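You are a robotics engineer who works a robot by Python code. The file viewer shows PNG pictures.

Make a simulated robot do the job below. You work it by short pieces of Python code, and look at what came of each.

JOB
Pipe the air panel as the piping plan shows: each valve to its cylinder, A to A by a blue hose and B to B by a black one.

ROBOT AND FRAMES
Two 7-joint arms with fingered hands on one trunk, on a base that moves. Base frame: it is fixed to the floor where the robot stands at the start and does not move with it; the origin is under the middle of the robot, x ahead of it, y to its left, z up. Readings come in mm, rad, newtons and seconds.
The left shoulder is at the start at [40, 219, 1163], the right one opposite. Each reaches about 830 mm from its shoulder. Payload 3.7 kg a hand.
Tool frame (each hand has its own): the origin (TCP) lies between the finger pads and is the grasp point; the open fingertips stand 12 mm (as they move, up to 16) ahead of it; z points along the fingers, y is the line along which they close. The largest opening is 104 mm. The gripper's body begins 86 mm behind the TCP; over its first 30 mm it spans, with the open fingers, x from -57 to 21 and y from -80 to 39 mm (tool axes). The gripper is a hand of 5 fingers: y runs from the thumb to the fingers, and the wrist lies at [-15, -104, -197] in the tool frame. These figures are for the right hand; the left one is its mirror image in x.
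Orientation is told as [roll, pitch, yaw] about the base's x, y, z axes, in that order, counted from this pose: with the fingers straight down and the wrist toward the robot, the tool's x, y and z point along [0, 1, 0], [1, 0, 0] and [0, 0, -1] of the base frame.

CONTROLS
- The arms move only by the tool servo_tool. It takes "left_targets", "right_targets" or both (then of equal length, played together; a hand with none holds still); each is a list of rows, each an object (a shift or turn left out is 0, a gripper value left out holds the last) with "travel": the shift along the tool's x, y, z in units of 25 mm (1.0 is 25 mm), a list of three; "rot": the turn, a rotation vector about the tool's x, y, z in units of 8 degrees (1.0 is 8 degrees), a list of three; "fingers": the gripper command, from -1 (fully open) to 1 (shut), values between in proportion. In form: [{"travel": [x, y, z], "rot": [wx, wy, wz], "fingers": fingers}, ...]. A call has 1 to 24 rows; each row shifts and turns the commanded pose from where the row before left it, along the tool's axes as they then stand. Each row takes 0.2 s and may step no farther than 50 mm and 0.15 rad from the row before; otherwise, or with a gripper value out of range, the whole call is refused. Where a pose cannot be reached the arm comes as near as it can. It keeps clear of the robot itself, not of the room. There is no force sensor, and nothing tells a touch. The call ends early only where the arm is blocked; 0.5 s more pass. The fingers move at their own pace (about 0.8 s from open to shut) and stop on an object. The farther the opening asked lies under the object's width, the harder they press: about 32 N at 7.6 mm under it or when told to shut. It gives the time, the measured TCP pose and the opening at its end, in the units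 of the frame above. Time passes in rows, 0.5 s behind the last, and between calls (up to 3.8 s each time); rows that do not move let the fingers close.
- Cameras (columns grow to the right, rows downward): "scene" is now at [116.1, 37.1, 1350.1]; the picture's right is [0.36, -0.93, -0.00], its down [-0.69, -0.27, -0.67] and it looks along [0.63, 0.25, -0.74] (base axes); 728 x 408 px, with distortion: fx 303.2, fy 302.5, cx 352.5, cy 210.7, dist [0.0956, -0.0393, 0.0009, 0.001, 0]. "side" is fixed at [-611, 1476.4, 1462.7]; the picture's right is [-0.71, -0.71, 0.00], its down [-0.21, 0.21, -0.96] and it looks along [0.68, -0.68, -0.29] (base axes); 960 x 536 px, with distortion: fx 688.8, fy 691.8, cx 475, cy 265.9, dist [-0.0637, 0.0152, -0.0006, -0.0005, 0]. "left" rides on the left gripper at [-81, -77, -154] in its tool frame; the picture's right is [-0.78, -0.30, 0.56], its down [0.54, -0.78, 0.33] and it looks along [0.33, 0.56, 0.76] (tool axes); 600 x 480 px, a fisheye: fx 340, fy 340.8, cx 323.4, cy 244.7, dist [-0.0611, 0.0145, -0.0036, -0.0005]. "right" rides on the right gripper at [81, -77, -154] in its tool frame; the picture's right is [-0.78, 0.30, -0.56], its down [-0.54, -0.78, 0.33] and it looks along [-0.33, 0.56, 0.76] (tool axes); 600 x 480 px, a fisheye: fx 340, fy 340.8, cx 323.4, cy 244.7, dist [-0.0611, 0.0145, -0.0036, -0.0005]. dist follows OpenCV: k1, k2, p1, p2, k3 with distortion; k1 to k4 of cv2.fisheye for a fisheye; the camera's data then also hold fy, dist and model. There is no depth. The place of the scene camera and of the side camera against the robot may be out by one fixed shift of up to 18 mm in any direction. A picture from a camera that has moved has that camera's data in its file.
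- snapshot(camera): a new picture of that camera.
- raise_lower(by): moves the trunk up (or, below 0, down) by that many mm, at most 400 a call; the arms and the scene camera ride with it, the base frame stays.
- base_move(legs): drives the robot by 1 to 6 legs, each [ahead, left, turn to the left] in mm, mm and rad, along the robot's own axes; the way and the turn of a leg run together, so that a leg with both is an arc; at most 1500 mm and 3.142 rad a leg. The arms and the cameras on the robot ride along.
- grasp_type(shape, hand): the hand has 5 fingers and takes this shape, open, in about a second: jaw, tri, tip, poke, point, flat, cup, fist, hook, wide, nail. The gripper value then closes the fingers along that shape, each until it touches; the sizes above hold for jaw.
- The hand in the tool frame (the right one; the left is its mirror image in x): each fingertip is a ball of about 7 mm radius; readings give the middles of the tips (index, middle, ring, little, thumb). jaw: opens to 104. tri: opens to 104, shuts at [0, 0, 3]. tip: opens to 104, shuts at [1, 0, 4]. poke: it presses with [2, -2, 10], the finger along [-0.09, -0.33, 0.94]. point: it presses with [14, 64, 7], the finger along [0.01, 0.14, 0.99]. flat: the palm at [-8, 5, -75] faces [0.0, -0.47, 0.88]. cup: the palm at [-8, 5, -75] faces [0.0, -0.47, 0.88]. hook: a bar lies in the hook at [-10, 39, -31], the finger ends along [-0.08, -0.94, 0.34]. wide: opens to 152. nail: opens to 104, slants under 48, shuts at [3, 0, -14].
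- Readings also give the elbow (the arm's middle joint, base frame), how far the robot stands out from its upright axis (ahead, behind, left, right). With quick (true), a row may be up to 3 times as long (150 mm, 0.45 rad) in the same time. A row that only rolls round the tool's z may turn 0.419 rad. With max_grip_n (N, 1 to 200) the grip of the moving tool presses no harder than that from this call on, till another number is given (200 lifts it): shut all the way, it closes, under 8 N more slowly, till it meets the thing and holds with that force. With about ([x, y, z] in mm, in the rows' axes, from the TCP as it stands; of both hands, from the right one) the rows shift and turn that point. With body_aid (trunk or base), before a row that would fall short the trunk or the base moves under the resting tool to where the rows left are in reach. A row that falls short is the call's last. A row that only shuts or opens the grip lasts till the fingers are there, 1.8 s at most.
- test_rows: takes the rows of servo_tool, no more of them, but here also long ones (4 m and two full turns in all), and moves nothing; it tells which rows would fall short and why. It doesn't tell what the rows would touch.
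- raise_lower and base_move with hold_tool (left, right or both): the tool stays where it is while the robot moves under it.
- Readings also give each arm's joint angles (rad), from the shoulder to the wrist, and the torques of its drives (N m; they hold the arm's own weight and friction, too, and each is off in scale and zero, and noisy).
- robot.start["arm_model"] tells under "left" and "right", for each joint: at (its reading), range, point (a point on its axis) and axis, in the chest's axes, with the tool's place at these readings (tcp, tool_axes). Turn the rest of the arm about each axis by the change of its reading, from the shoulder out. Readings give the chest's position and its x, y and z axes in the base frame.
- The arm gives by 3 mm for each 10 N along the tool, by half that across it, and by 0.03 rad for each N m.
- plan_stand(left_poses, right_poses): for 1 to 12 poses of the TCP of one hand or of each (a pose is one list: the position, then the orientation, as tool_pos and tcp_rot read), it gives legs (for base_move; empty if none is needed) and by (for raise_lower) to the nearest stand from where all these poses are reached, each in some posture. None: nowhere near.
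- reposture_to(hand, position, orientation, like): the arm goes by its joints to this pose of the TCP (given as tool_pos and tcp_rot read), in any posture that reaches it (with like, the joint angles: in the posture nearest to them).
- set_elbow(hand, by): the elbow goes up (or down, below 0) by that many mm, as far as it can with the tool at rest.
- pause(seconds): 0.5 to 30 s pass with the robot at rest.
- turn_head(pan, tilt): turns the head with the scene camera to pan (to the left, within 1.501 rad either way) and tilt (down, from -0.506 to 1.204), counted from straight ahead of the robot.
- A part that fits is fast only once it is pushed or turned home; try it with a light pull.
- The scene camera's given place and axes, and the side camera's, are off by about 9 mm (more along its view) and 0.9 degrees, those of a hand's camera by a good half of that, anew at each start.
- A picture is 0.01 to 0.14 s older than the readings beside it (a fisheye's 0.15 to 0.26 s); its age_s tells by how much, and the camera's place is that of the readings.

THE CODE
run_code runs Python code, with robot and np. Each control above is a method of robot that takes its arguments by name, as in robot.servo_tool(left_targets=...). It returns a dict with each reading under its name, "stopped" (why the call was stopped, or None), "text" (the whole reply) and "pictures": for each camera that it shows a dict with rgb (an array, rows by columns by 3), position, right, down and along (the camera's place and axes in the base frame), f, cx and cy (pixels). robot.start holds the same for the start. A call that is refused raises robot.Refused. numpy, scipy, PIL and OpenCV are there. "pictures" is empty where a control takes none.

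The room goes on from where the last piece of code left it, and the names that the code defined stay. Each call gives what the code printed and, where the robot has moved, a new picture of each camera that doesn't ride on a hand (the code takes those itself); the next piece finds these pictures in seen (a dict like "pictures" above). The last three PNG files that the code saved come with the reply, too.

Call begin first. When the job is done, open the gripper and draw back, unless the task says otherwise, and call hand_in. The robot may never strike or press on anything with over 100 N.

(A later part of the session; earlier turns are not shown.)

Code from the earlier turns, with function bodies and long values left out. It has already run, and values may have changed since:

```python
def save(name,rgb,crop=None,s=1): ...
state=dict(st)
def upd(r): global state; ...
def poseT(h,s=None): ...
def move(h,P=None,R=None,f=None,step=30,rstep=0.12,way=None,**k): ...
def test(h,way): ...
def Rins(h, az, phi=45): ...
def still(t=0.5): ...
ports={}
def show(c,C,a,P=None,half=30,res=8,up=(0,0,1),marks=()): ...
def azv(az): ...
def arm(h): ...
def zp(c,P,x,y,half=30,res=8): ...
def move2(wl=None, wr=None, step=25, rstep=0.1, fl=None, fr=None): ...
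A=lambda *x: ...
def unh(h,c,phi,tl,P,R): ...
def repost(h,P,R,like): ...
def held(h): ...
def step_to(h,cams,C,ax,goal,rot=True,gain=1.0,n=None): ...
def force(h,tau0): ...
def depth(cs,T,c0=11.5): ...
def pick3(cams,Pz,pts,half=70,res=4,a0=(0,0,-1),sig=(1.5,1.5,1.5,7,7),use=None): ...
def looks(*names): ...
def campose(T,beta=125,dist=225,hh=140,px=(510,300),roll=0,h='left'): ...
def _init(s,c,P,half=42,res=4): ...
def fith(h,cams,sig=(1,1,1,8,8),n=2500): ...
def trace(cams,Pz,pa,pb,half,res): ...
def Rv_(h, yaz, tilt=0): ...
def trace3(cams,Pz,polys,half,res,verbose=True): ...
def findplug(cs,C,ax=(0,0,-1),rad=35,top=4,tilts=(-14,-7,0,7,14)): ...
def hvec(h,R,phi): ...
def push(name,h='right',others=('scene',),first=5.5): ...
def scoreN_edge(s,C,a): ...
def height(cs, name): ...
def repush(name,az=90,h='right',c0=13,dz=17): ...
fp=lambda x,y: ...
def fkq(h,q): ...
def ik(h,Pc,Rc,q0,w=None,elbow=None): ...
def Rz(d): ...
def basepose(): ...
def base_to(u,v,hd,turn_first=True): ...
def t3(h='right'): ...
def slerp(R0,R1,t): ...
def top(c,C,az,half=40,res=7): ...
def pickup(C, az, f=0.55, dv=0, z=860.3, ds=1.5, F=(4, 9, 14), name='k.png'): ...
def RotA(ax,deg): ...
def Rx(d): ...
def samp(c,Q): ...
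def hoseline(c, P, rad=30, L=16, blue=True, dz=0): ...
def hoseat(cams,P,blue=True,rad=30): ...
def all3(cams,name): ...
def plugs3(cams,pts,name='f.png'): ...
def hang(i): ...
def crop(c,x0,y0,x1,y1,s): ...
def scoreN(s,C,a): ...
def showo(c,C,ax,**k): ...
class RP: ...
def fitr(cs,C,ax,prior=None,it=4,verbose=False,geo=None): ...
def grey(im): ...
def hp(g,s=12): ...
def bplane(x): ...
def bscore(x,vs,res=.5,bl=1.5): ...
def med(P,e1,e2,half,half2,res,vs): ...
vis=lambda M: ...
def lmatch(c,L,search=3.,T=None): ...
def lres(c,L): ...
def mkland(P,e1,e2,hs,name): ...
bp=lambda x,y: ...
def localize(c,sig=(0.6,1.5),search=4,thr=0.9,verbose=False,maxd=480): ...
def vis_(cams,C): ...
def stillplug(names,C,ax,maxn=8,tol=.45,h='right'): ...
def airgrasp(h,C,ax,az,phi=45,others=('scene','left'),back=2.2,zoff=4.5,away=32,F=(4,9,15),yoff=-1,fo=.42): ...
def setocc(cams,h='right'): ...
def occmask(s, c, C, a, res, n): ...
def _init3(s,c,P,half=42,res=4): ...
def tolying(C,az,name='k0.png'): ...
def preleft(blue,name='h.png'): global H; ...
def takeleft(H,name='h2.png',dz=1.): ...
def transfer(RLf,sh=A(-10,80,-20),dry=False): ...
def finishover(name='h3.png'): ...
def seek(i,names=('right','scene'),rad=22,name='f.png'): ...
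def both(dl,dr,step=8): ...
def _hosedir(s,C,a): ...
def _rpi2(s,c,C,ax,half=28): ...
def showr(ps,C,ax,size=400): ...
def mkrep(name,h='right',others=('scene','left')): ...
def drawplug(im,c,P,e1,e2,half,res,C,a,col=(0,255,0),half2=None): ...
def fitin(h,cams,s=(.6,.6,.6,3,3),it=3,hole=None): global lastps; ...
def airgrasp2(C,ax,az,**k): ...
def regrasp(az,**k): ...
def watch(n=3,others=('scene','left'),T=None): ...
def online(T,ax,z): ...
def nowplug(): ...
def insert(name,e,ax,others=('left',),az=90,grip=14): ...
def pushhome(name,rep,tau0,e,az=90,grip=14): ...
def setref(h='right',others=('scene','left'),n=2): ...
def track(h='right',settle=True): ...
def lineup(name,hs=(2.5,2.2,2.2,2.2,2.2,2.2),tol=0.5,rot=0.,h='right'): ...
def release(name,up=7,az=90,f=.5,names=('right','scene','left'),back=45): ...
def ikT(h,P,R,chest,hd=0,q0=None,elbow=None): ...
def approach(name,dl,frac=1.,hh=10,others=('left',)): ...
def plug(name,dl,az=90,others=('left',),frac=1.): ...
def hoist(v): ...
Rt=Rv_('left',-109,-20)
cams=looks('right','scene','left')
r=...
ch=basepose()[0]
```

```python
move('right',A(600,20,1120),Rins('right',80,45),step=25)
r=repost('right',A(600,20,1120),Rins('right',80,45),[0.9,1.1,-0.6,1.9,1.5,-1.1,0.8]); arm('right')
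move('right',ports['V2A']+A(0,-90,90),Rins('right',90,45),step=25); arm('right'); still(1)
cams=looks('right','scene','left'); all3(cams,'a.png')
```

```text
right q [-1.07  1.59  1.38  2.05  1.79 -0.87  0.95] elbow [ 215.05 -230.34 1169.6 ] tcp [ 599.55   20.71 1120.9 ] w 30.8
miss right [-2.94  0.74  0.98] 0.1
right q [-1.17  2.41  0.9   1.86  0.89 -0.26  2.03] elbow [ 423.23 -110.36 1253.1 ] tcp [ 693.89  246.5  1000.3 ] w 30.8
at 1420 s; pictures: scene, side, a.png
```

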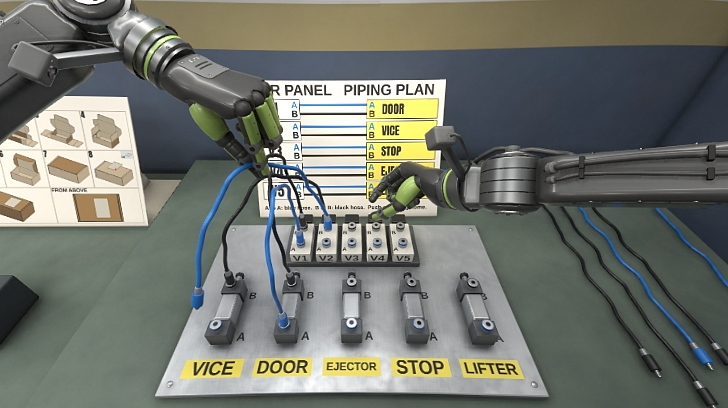

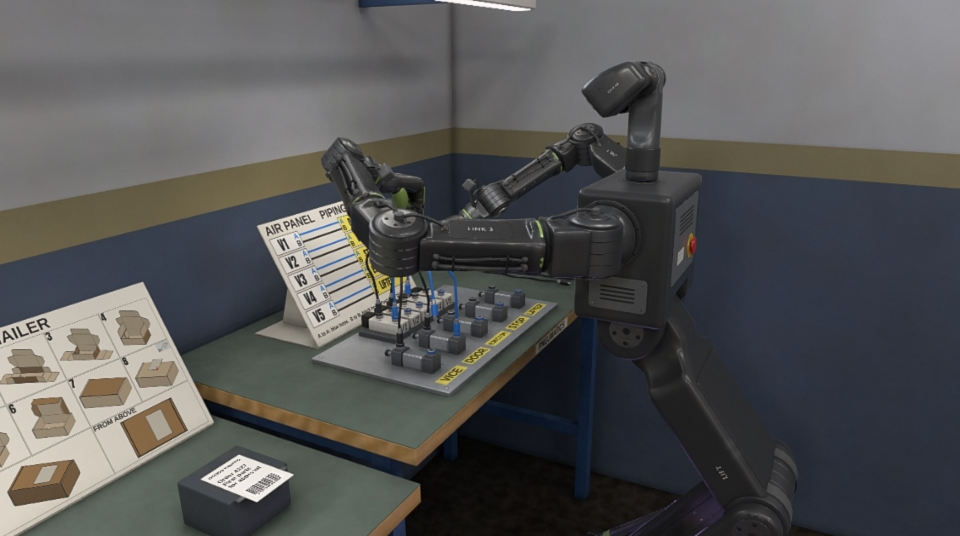

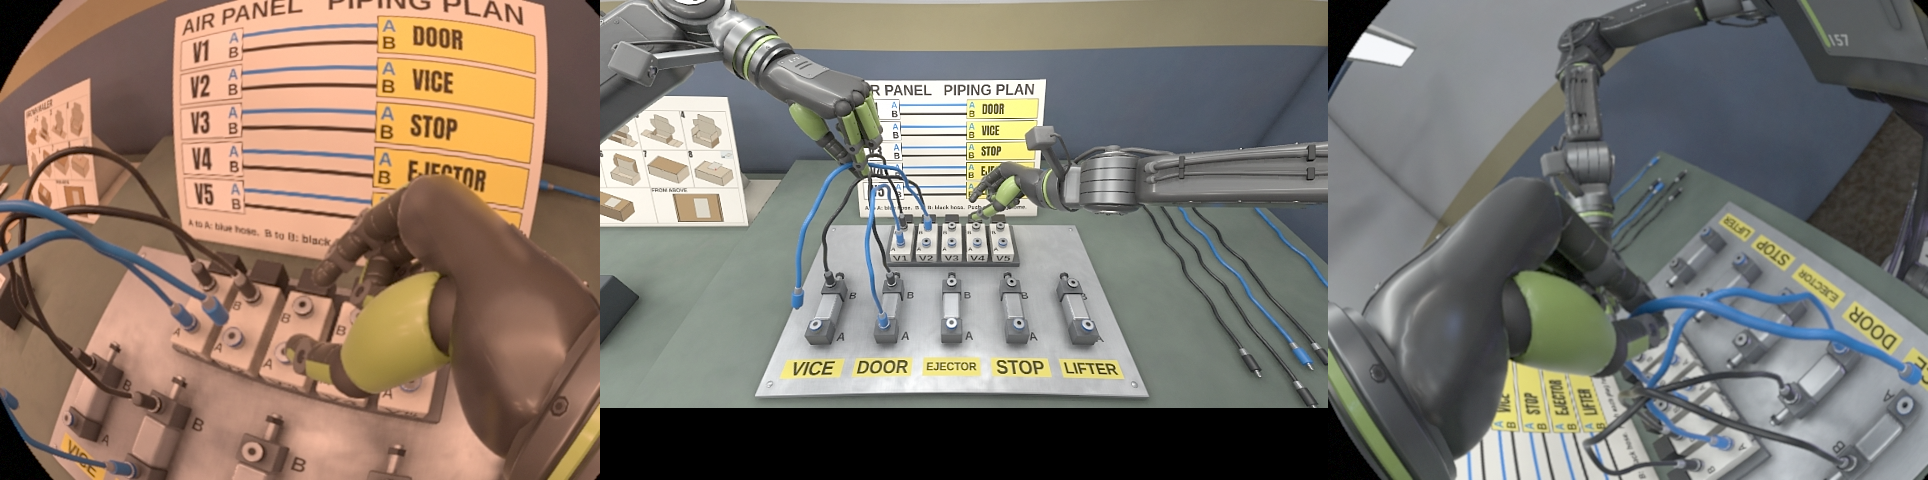

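```python
move('right',way=[(A(620,90,1120),Rins('right',85,45)),(A(530,-30,1090),Rins('right',80,45))],step=30); arm('right')
r=upd(robot.set_elbow(hand='right',by=-100)); arm('right')
print(r['text'][:300])
```

```text
miss right [-0.59  1.09  4.5 ] 0.3
right q [ 0.17  2.4  -0.68  2.15  0.62  0.48  2.23] elbow [ 169.32 -137.09 1394.1 ] tcp [ 530.59  -31.09 1085.5 ] w 30.7
right q [ 0.47  2.16 -0.72  2.15 -0.22  0.41  2.99] elbow [ 127.13 -186.83 1324.1 ] tcp [ 530.67  -31.53 1085.8 ] w 30.7
time: 1424.4
left_tool_pos: [471.4, 558.6, 1135.0]
left_tcp_rot: [-0.002, -0.346, -1.608]
left_grip_width: 0.0
left_shape: tip
left_fingertips: [[-1.5, -0.1, 3.3], [8.2, -3.9, -55.0], [25.0, -5.4, -62.2], [36.7, -6.1, -67.5], [-0.1, -8.9, 3.0]]
left_joint angles: [1.614, 0.661, -1.248, 1.333, 2.436,
at 1424 s; pictures: scene, side
```

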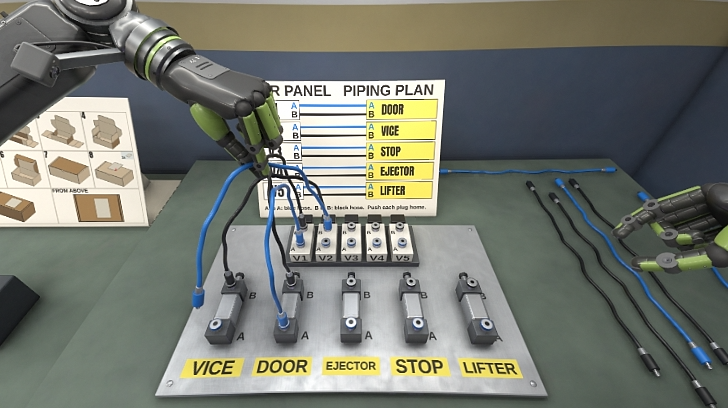

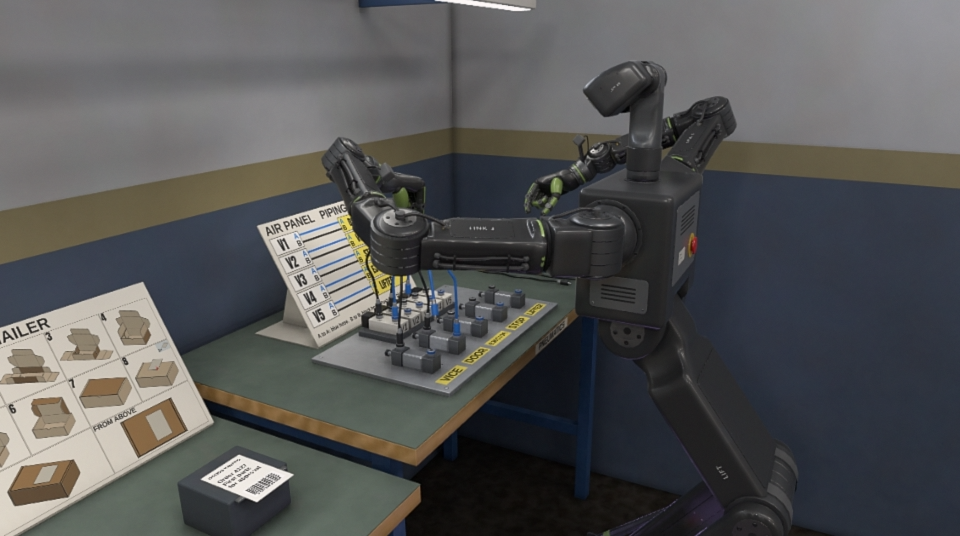

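```python
ch=basepose()[0]; Pq=A(560,0,1100); Rq=Rins('right',80,45)
q,e,el=ikT('right',Pq,Rq,ch,0,q0=[0.65,1.0,-0.5,1.9,1.5,-1.1,0.8]); print(q,e,el)
r=repost('right',Pq,Rq,q); arm('right'); print(r['text'][:200])
```

```text
[-0.11  1.24  0.57  2.15  1.64 -1.16  0.91] 0.0 [ 198.33 -221.31 1075.21]
right q [-0.38  1.33  0.77  2.15  1.71 -1.04  0.9 ] elbow [ 181.09 -227.17 1106.2 ] tcp [ 560.15   -1.12 1099.9 ] w 30.7
time: 1428.2
left_tool_pos: [471.4, 558.5, 1134.8]
left_tcp_rot: [-0.002, -0.346, -1.608]
left_grip_width: 0.0
left_shape: tip
left_fingertips: [[-1.5, -0.1, 3.3], [8.2, -3.9, -55.0], [25.0, -5.4, -62
at 1428 s; pictures: scene, side
```

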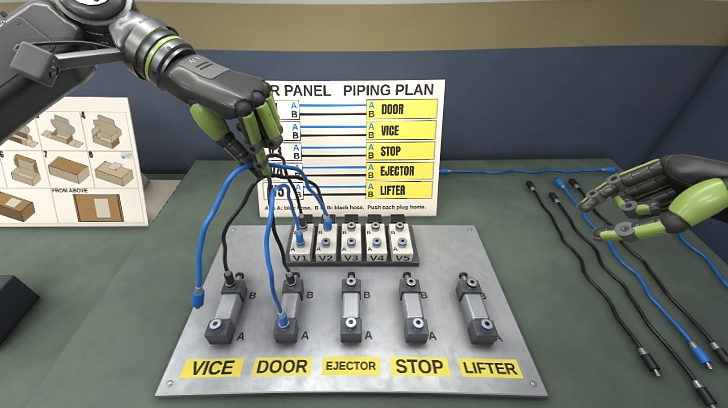

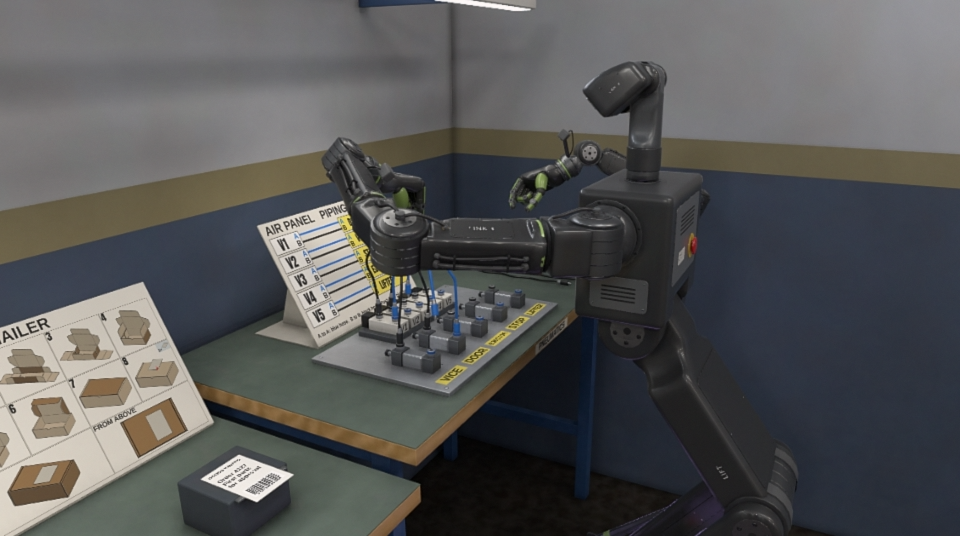

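```python
r=upd(robot.set_elbow(hand='right',by=-50)); arm('right')
move('right',A(640,120,1060),Rins('right',85,45),step=25); arm('right')
move('right',ports['V2A']+A(0,-90,90),Rins('right',90,45),step=25); arm('right'); still(1)
cams=looks('right','scene','left'); all3(cams,'a.png')
setocc(cams)
C0=A(688,320,960)
C,ax,f=findplug(cams[:2],C0,A(0,0,-1),rad=14); print(C,ax,f); C,ax,f,ps=fitr(cams[:2],C,ax); print(C,ax,f)
save('f.png',np.hstack([show(c,C,ax,half=45,res=5) for c in cams]))
```

```text
right q [-0.03  1.2   0.54  2.15  1.61 -1.23  0.92] elbow [ 204.22 -211.03 1061.2 ] tcp [ 560.3    -0.96 1100.3 ] w 30.7
miss right [-0.8   3.04  2.9 ] 0.3
right q [ 0.7   1.02 -0.4   2.07  1.28 -1.11  1.1 ] elbow [ 315.97 -182.77 1049.2 ] tcp [ 640.8   116.96 1057.1 ] w 30.7
miss right [ 1.23 -5.45 -1.32] 0.5
right q [ 0.82  0.6  -0.67  1.87  0.96 -1.1   1.12] elbow [395.71 -87.83 997.9 ] tcp [ 689.72  252.69 1002.6 ] w 30.7
[691.39 331.31 958.07] [-0.07 -0.09 -0.99] [88, 86]
[692.2  331.77 956.82] [-0.   -0.02 -1.  ] [0.37, 0.89]
at 1435 s; pictures: scene, side, a.png, f.png
```

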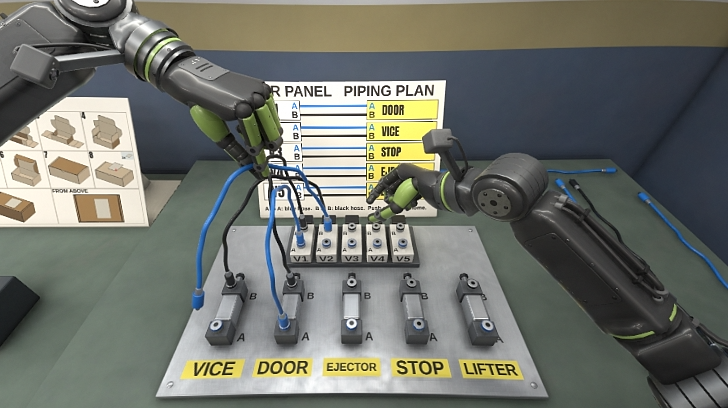

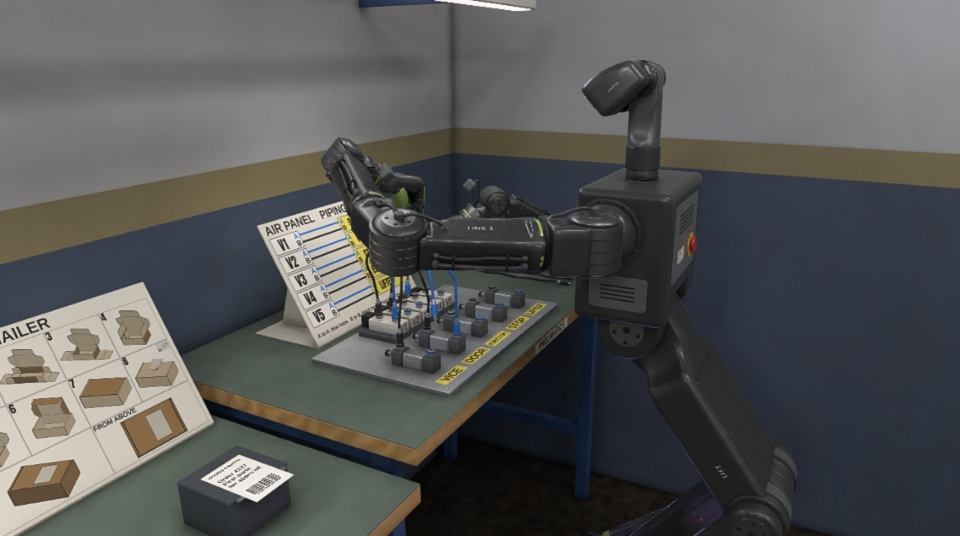

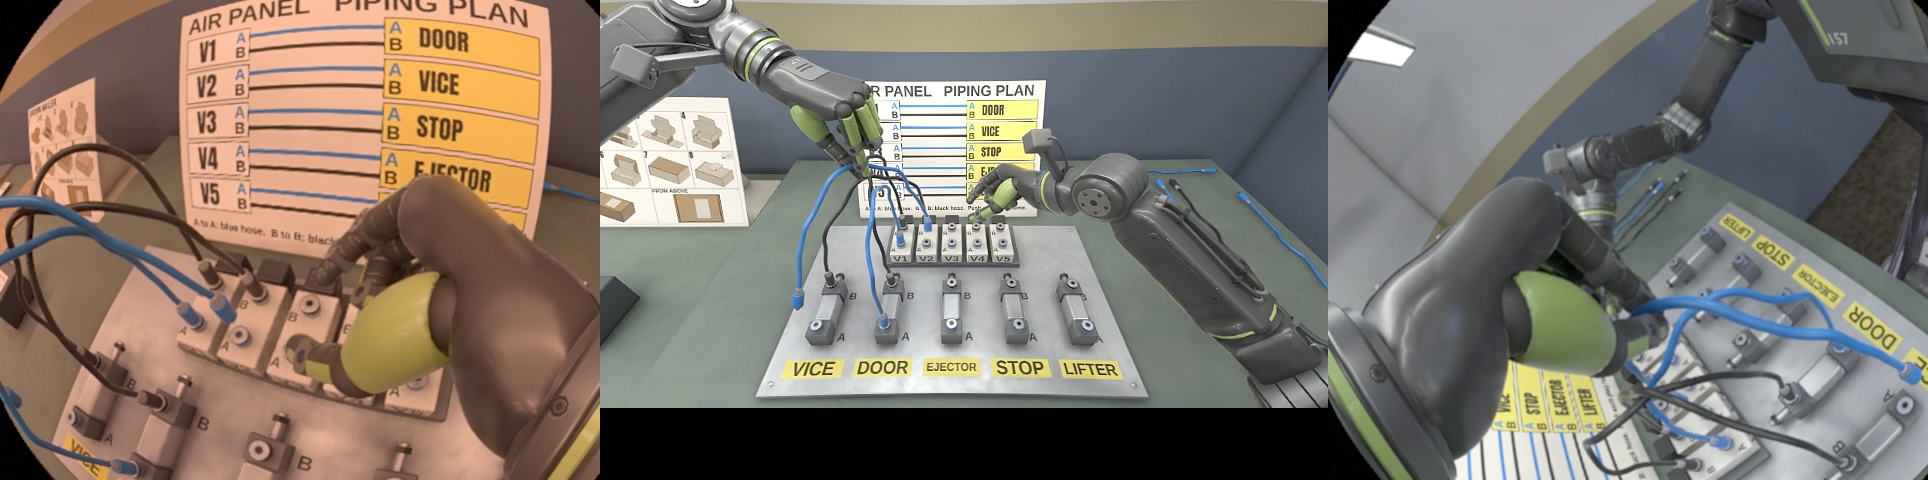

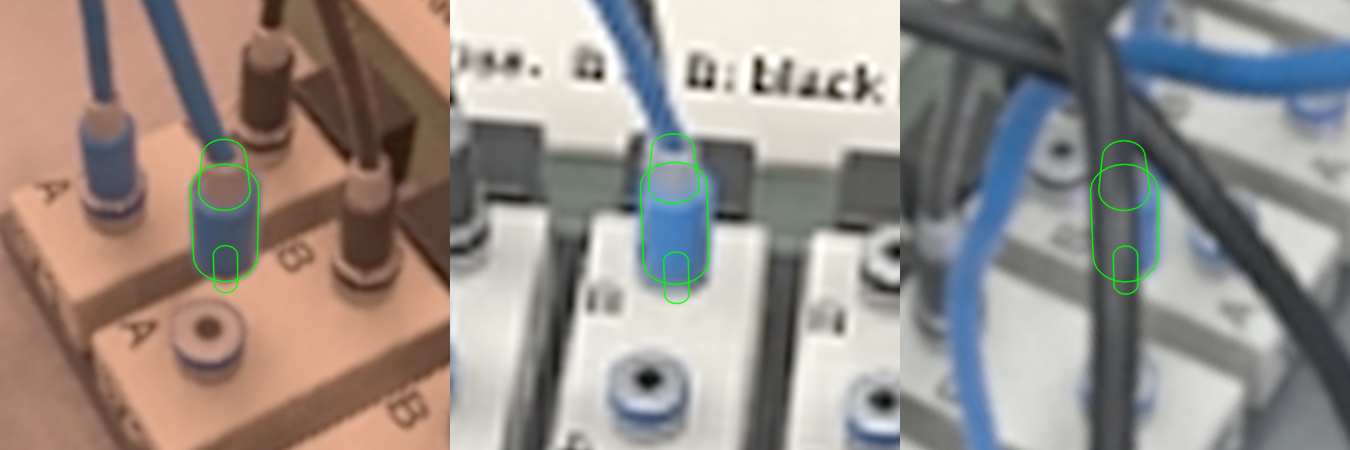

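```python
r=upd(robot.set_elbow(hand='right',by=55)); arm('right')
ok=airgrasp2(C,ax,90,others=('scene',),zoff=5.2,F=(4,8,11)); print(ok); arm('right')
```

```text
right q [ 1.02  0.74 -0.96  1.87  1.03 -0.92  1.26] elbow [ 405.16 -115.08 1048.1 ] tcp [ 689.78  252.56 1002.5 ] w 30.7
near [692.26 331.92 956.8 ] (array([21.01, -1.82, 30.3 ]), 44.8, -0.0) [0.53, 0.78]
in [692.21 331.97 956.86] (array([-0.17, -1.13,  7.19]), 44.6, 0.2) [0.54, 0.77]
in [692.16 332.06 956.92] (array([-1.55, -0.38,  6.92]), 44.6, 0.6) [0.52, 0.73]
F 4 [  1.   11.4   4.4   0.3 -11.8   2.8] 7.1
F 8 [  1.   11.4   4.4  -0.1 -10.6   4. ] 7.1
F 11 [  1.   11.4   4.4  -0.1 -10.6   4. ] 7.5
held [array([-0.98,  1.44,  7.1 ]), 45.0, 2.0] [0.55, 0.76]
anchor 4.328414800559792
True
right q [ 0.99  0.53 -1.05  1.8   0.79 -0.95  1.41] elbow [ 433.28  -59.69 1021.9 ] tcp [692.07 328.1  962.1 ] w 7.4
at 1445 s; pictures: scene, side, g.png
```

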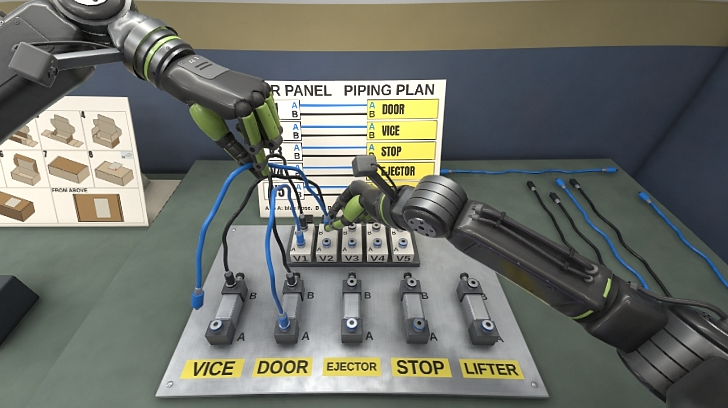

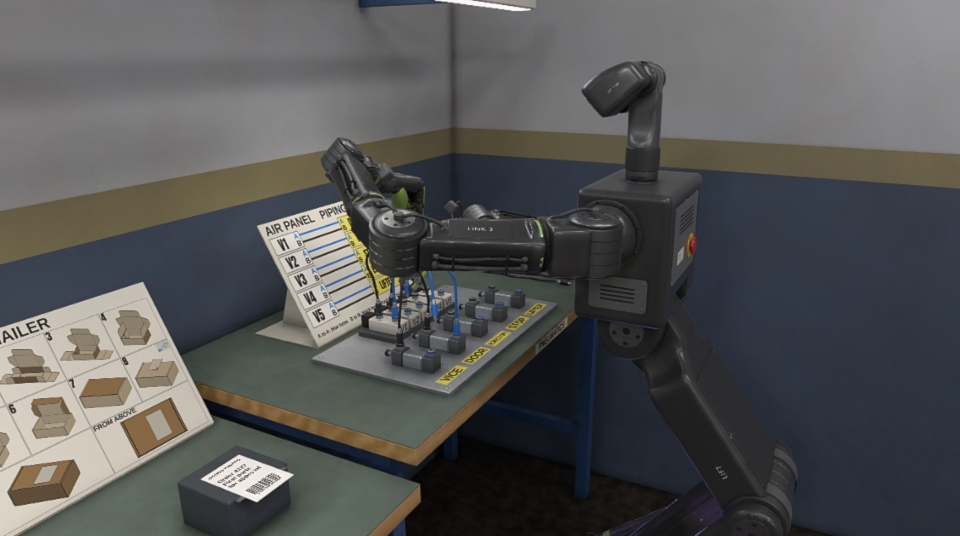

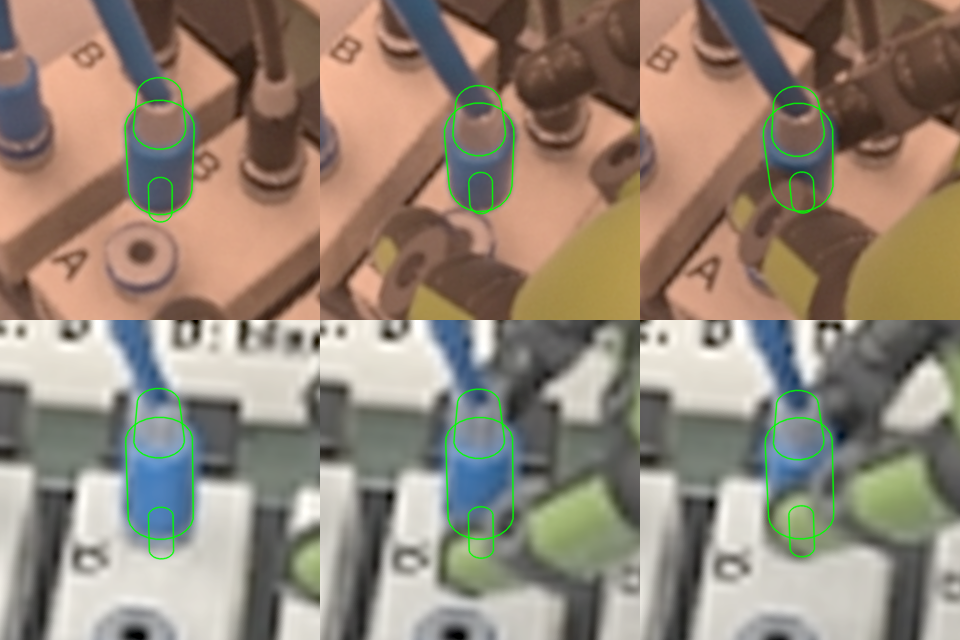

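```python
ok=plug('V2A',dl=A(10,-8,-28),az=90,others=('scene',),frac=1); print(ok)
```

```text
ref 1448.0 [-0.03  0.04 -1.  ] [array([-1.03,  1.63,  7.34]), 42.8, 0.4] [0.53, 0.74] [1.23 1.61 4.91] -3.3
ref 1452.8 [-0.02  0.05 -1.  ] [array([-0.67,  0.94,  7.12]), 42.2, 0.6] [0.45, 0.77] [1.56 0.91 4.66] -3.3
start [-0.02  0.04 -1.  ] [array([-0.78,  1.24,  7.31]), 42.3, 0.9] [0.52] [-0.92  1.22 11.23]
1460.0 [-0.01  0.03 -1.  ] [42.9, 1.4] [0.46] off line [ 0.65 -0.81  2.72]
1461.0 [-0.01  0.03 -1.  ] [43.0, 1.4] [0.45] off line [-0.27  1.21  2.46]
1462.0 [-0.01  0.02 -1.  ] [43.6, 1.4] [0.63] off line [ 0.82 -0.48  3.27]
1462.9 [-0.01  0.02 -1.  ] [43.7, 1.5] [0.61] off line [-0.21 -0.21  2.07]
a by hand [ 0.35  0.22 -3.2 ] seen [ 0.51  0.08 -3.47] ax [ 0.02  0.   -1.  ] [array([-0.71,  0.75,  7.78]), 44.7, 2.9] F [-2.04 -0.05 -2.99] [  1.4  10.7   4.4   1.  -11.9   1.8]
p0 by hand [ 0.55 -0.84 -6.2 ] seen [ 0.06  0.15 -6.14] ax [ 0.    0.04 -1.  ] [array([-0.23,  0.27,  7.67]), 43.0, 1.6] F [-1.71  0.43 -7.19] [  1.4  10.    3.2   2.1 -12.1   2.8]
p1 by hand [-1.06  0.24 -8.78] seen [ 0.38 -0.09 -7.18] ax [ 0.07 -0.01 -1.  ] [array([1.31, 0.41, 6.99]), 45.6, 5.2] F [ -1.5    0.51 -10.89] [  3.7  10.3   3.5   2.4 -11.3   2.5]
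p2 by hand [  1.75   0.43 -11.73] seen [ -0.02  -0.09 -10.75] ax [-0.01 -0.01 -1.  ] [array([1.82, 0.18, 6.05]), 46.2, 0.7] F [ -0.45  -0.46 -13.02] [  1.   10.    4.2   2.1 -12.5   2.7]
p3 by hand [  0.37  -0.78 -13.02] seen [  0.12  -0.09 -10.53] ax [-0.01 -0.01 -1.  ] [array([ 4.08, -0.2 ,  4.82]), 46.2, 0.9] F [ -1.51   1.24 -15.01] [  3.8  10.1   4.2   4.2 -11.1   3.2]
True
at 1471 s; pictures: scene, side, r.png, l.png, p.png
```

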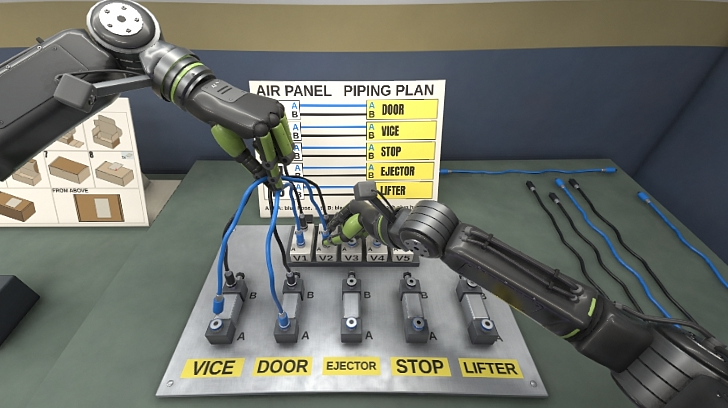

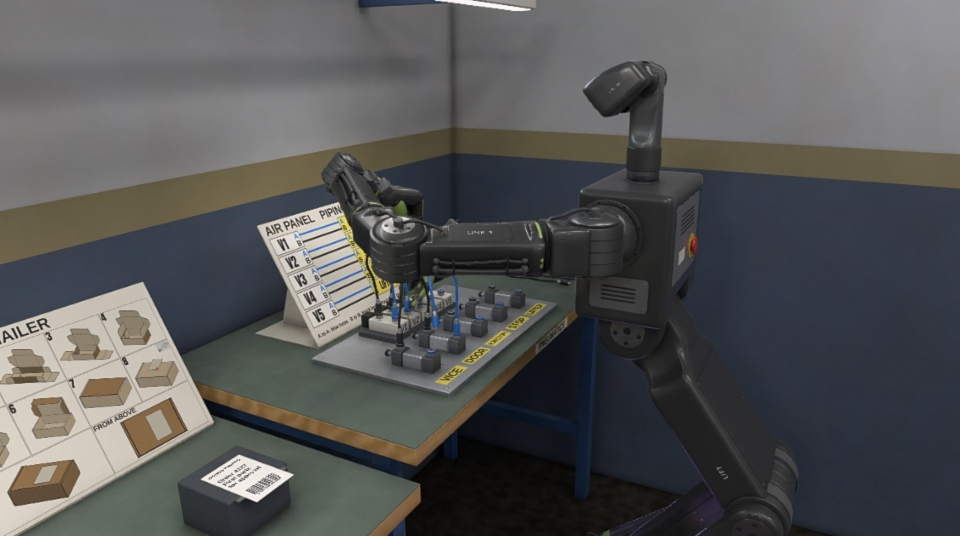

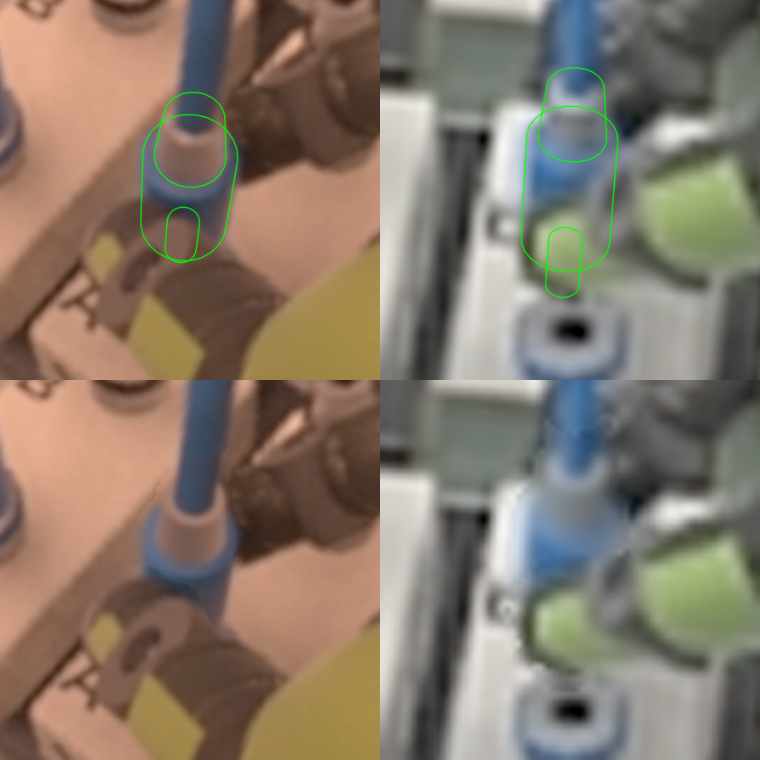

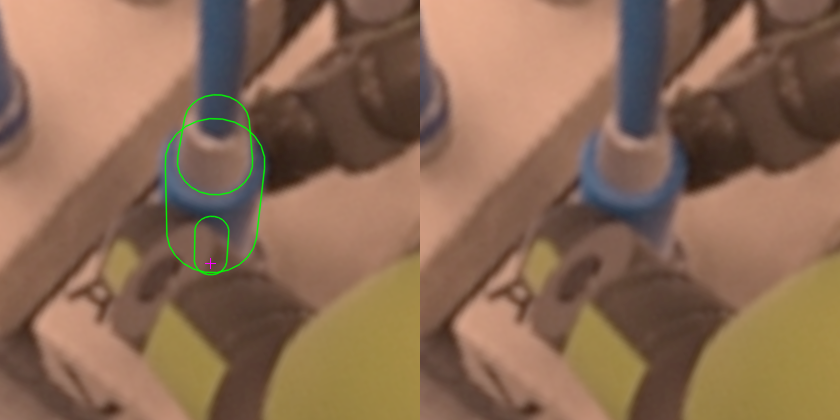

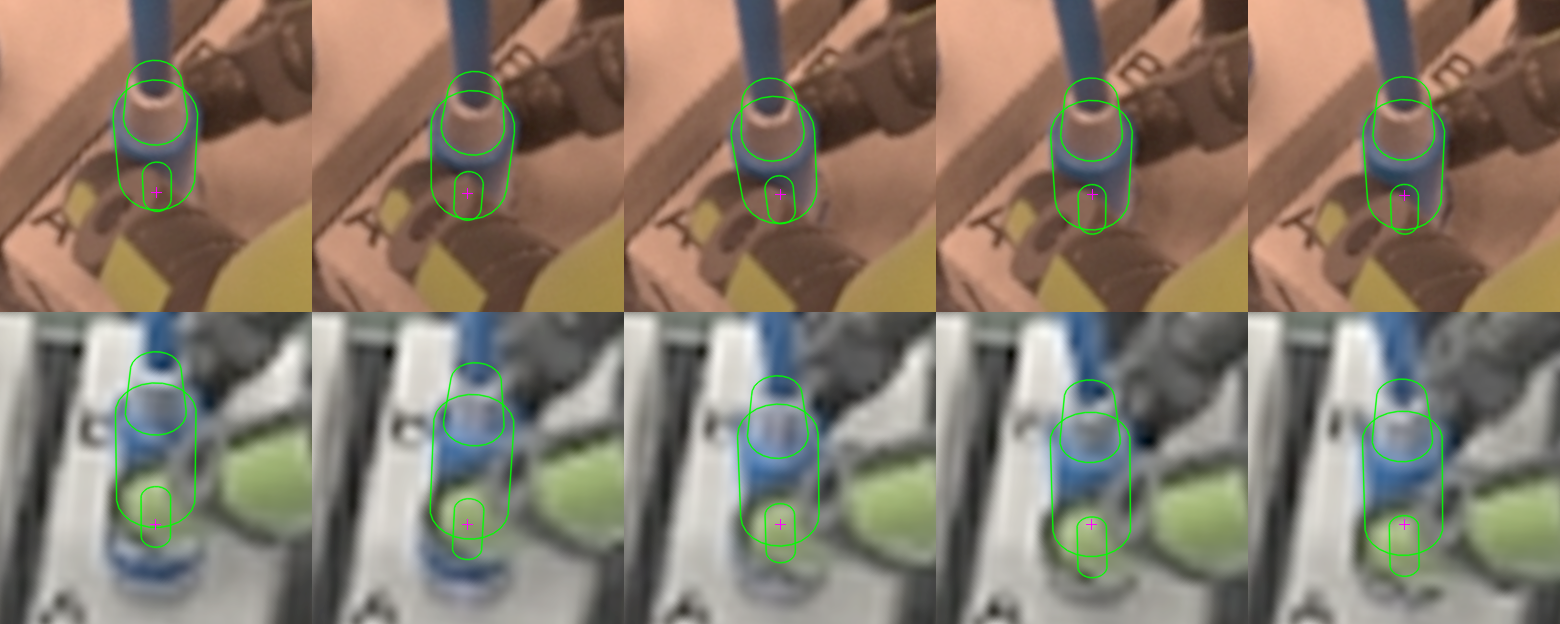

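```python
cams=release('V2A',up=6,az=90,names=('right','scene'))
print(basepose(), poseT('left')[0], hang(0), ports['VICEA'])
```

```text
V2A seated [0.2  0.11 9.77] [ 0.   -0.01 -1.  ] [0.41, 0.82]
(array([ 154.51,  303.59, 1166.9 ]), np.float64(-0.0038492893066474827)) [ 625.41  387.79 1104.6 ] (array([536.69, 489.87, 959.96]), array([-0.24,  0.31, -0.92])) [529.07 497.06 903.08]
at 1475 s; pictures: scene, side, s.png
```

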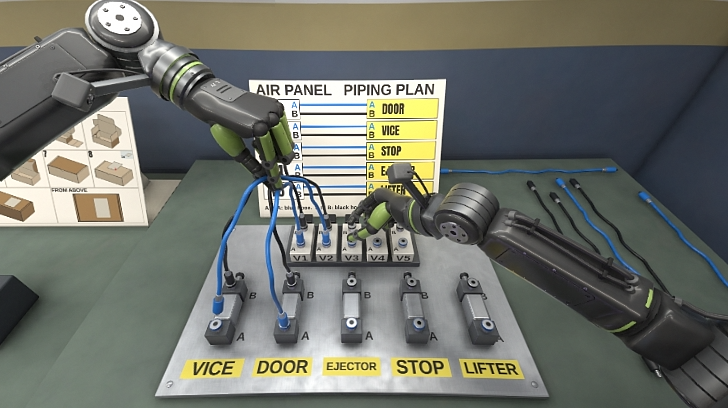

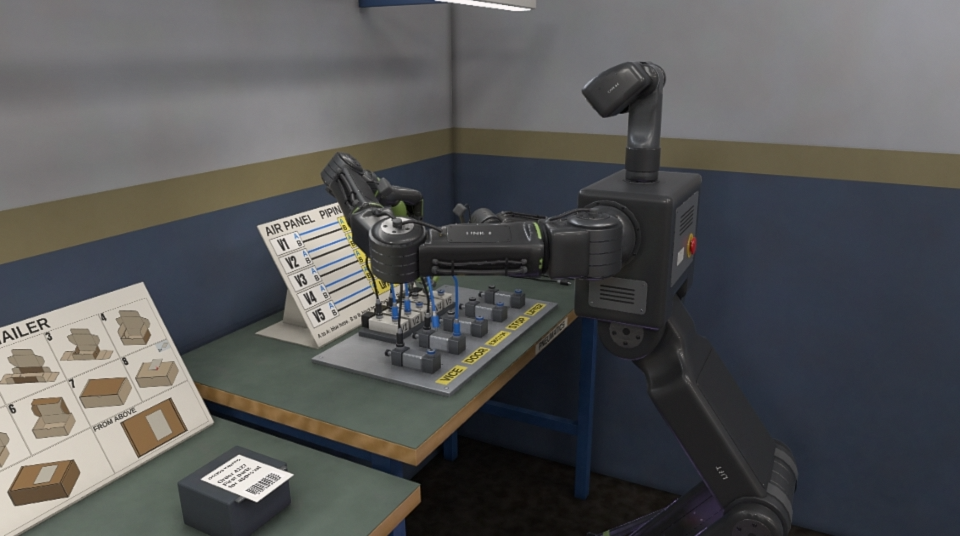

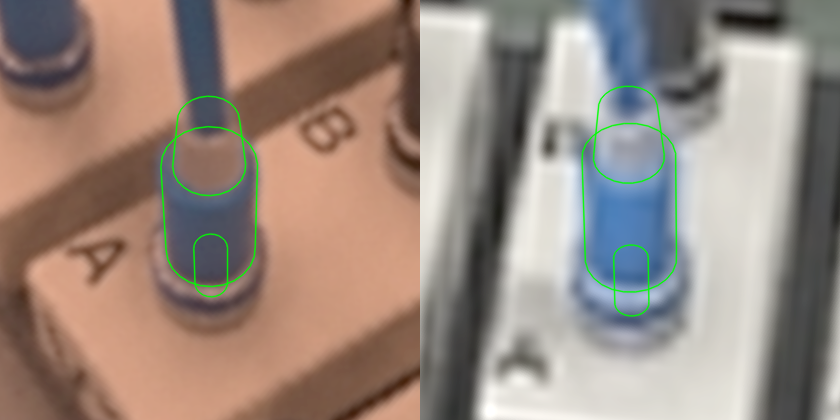

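```python
move('right',A(650,240,985),Rins('right',90,45),step=20)
move('left',A(608,417,1092),Rt,step=8)
r=upd(robot.raise_lower(by=45,hold_tool='both')); print(r['stopped'],basepose(),poseT('left')[0],hang(0)); arm('right')
T=ports['VICEA']
for az in (45,55):
    way=[(A(540,280,965),Rins('right',90,45)),(A(462,330,945),Rins('right',90,40)),(A(455,420,955),Rins('right',75,42)),(T+A(0,0,55)-60*azv(az),Rins('right',az,45)),(T+A(0,0,12),Rins('right',az,45))]
    print(az,test('right',way)[:260])
    print(ikT('right',T+A(0,0,12),Rins('right',az,45),basepose()[0]))
cams=looks('right','scene','left'); all3(cams,'a.png')
```

```text
miss right [ 0.9  -1.26  2.7 ] 0.4
None (array([ 153.92,  304.71, 1213.  ]), np.float64(-0.0038492893066474827)) [ 604.91  418.22 1091.6 ] (array([516.19, 520.29, 946.96]), array([-0.24,  0.31, -0.92]))
right q [ 0.85  0.85 -1.02  1.99  0.88 -0.78  1.35] elbow [ 364.89 -140.42 1075.9 ] tcp [649.6  240.17 981.8 ] w 25.4
45 right hand would fall short: row 5, 6 (row 5: the arm would meet the robot's body; short by 5.0 mm and 0.052 rad; the last pose is in reach with the trunk moved by -50.0 mm; with body_aid the robot looks for a place from which the rows are in reach)
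right fing
(array([ 0.25, -0.33, -1.21,  1.64, -0.79, -1.64,  2.08]), np.float64(0.0), array([271.68, 205.42, 930.64]))
55 every row is in reach
right fingertips at the last pose, as now bent (base frame): [[380.0, 626.0, 912.0], [344.0, 594.0, 942.0], [336.0, 578.0, 937.0], [331.0, 566.0, 933.0], [341.0, 639.0, 913.0]]
(array([ 0.29, -0.23, -1.21,  1.75, -0.65, -1.55,  1.98]), np.float64(0.0), array([285.28, 176.14, 923.95]))
at 1480 s; pictures: scene, side, a.png
```

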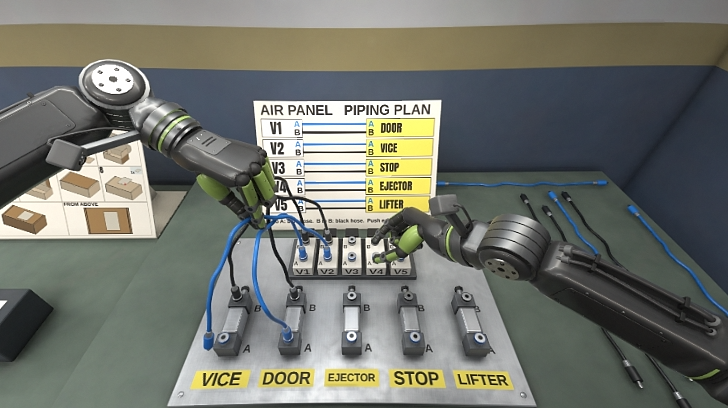

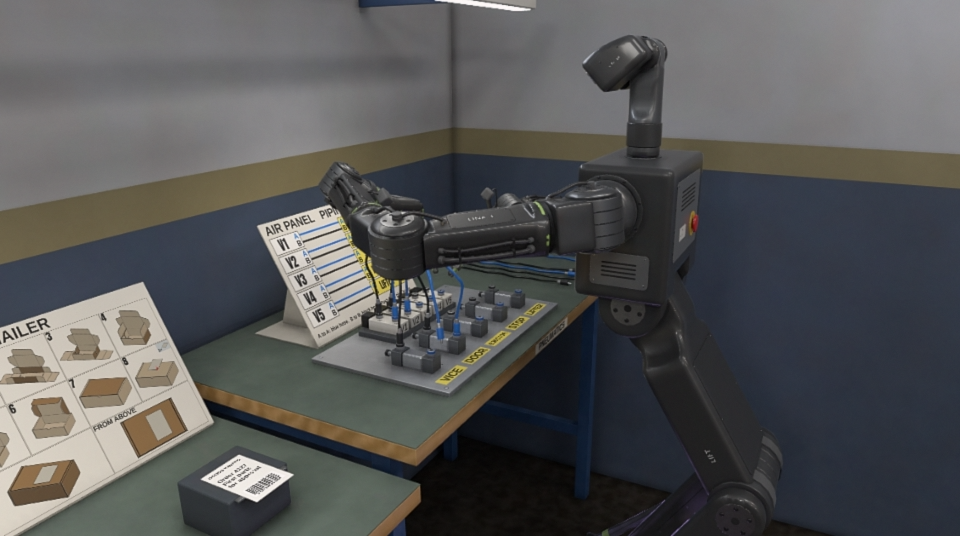

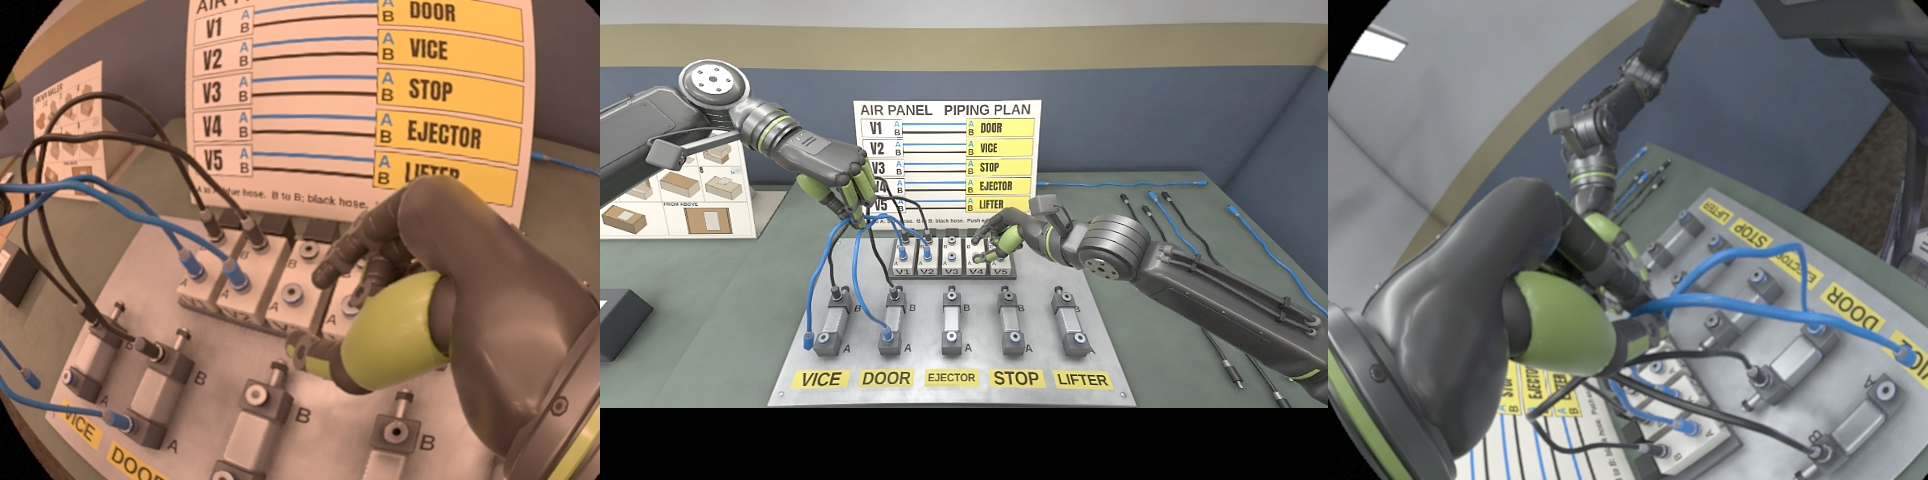

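```python
move('left',A(606,416,1103),Rt,step=8)
r=upd(robot.base_move(legs=[[-25,0,0]],hold_tool='both')); print(r['stopped'],basepose(),poseT('left')[0],hang(0)); arm('left')
az=52
way=[(A(540,270,970),Rins('right',90,45)),(A(455,320,950),Rins('right',90,42)),(A(445,410,955),Rins('right',75,42)),(A(470,462,965),Rins('right',az,45))]
s=test('right',way+[(T+A(0,0,12),Rins('right',az,45))]); print(s[:200])
if s.startswith('every'):
    move('right',way=way,step=22); arm('right'); still(1)
    C,ax=seek(0,names=('right','scene','left'),rad=16)
```

```text
None (array([ 130.67,  303.25, 1211.7 ]), np.float64(-0.0038492893066474827)) [ 607.    415.49 1101.1 ] (array([517.93, 517.84, 956.88]), array([-0.25,  0.31, -0.92]))
left q [ 1.48  0.69 -1.26  1.31  2.38 -1.48 -1.25] elbow [ 423.89  710.3  1195.9 ] tcp [ 607.    415.49 1101.1 ] w 0.0
every row is in reach
right fingertips at the last pose, as now bent (base frame): [[378.0, 625.0, 913.0], [341.0, 594.0, 942.0], [332.0, 579.0, 936.0], [326.0, 567.0, 933.0], [340.0, 639.0, 913.0]]
miss right [ 2.77 -2.18  0.1 ] 0.6
right q [ 0.56 -0.16 -1.43  1.99 -0.46 -1.97  2.17] elbow [334.01 156.38 951.6 ] tcp [467.23 464.18 964.9 ] w 25.4
expected [516.94 517.94 955.36] [-0.25  0.31 -0.92] found [504.11 496.86 950.45] [-0.35  0.22 -0.91] [103, 98, 33]
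[502.9  496.68 950.63] [-0.4   0.21 -0.89] [0.5, 1.23, 1.8]
at 1488 s; pictures: scene, side, e_f.png, f.png
```

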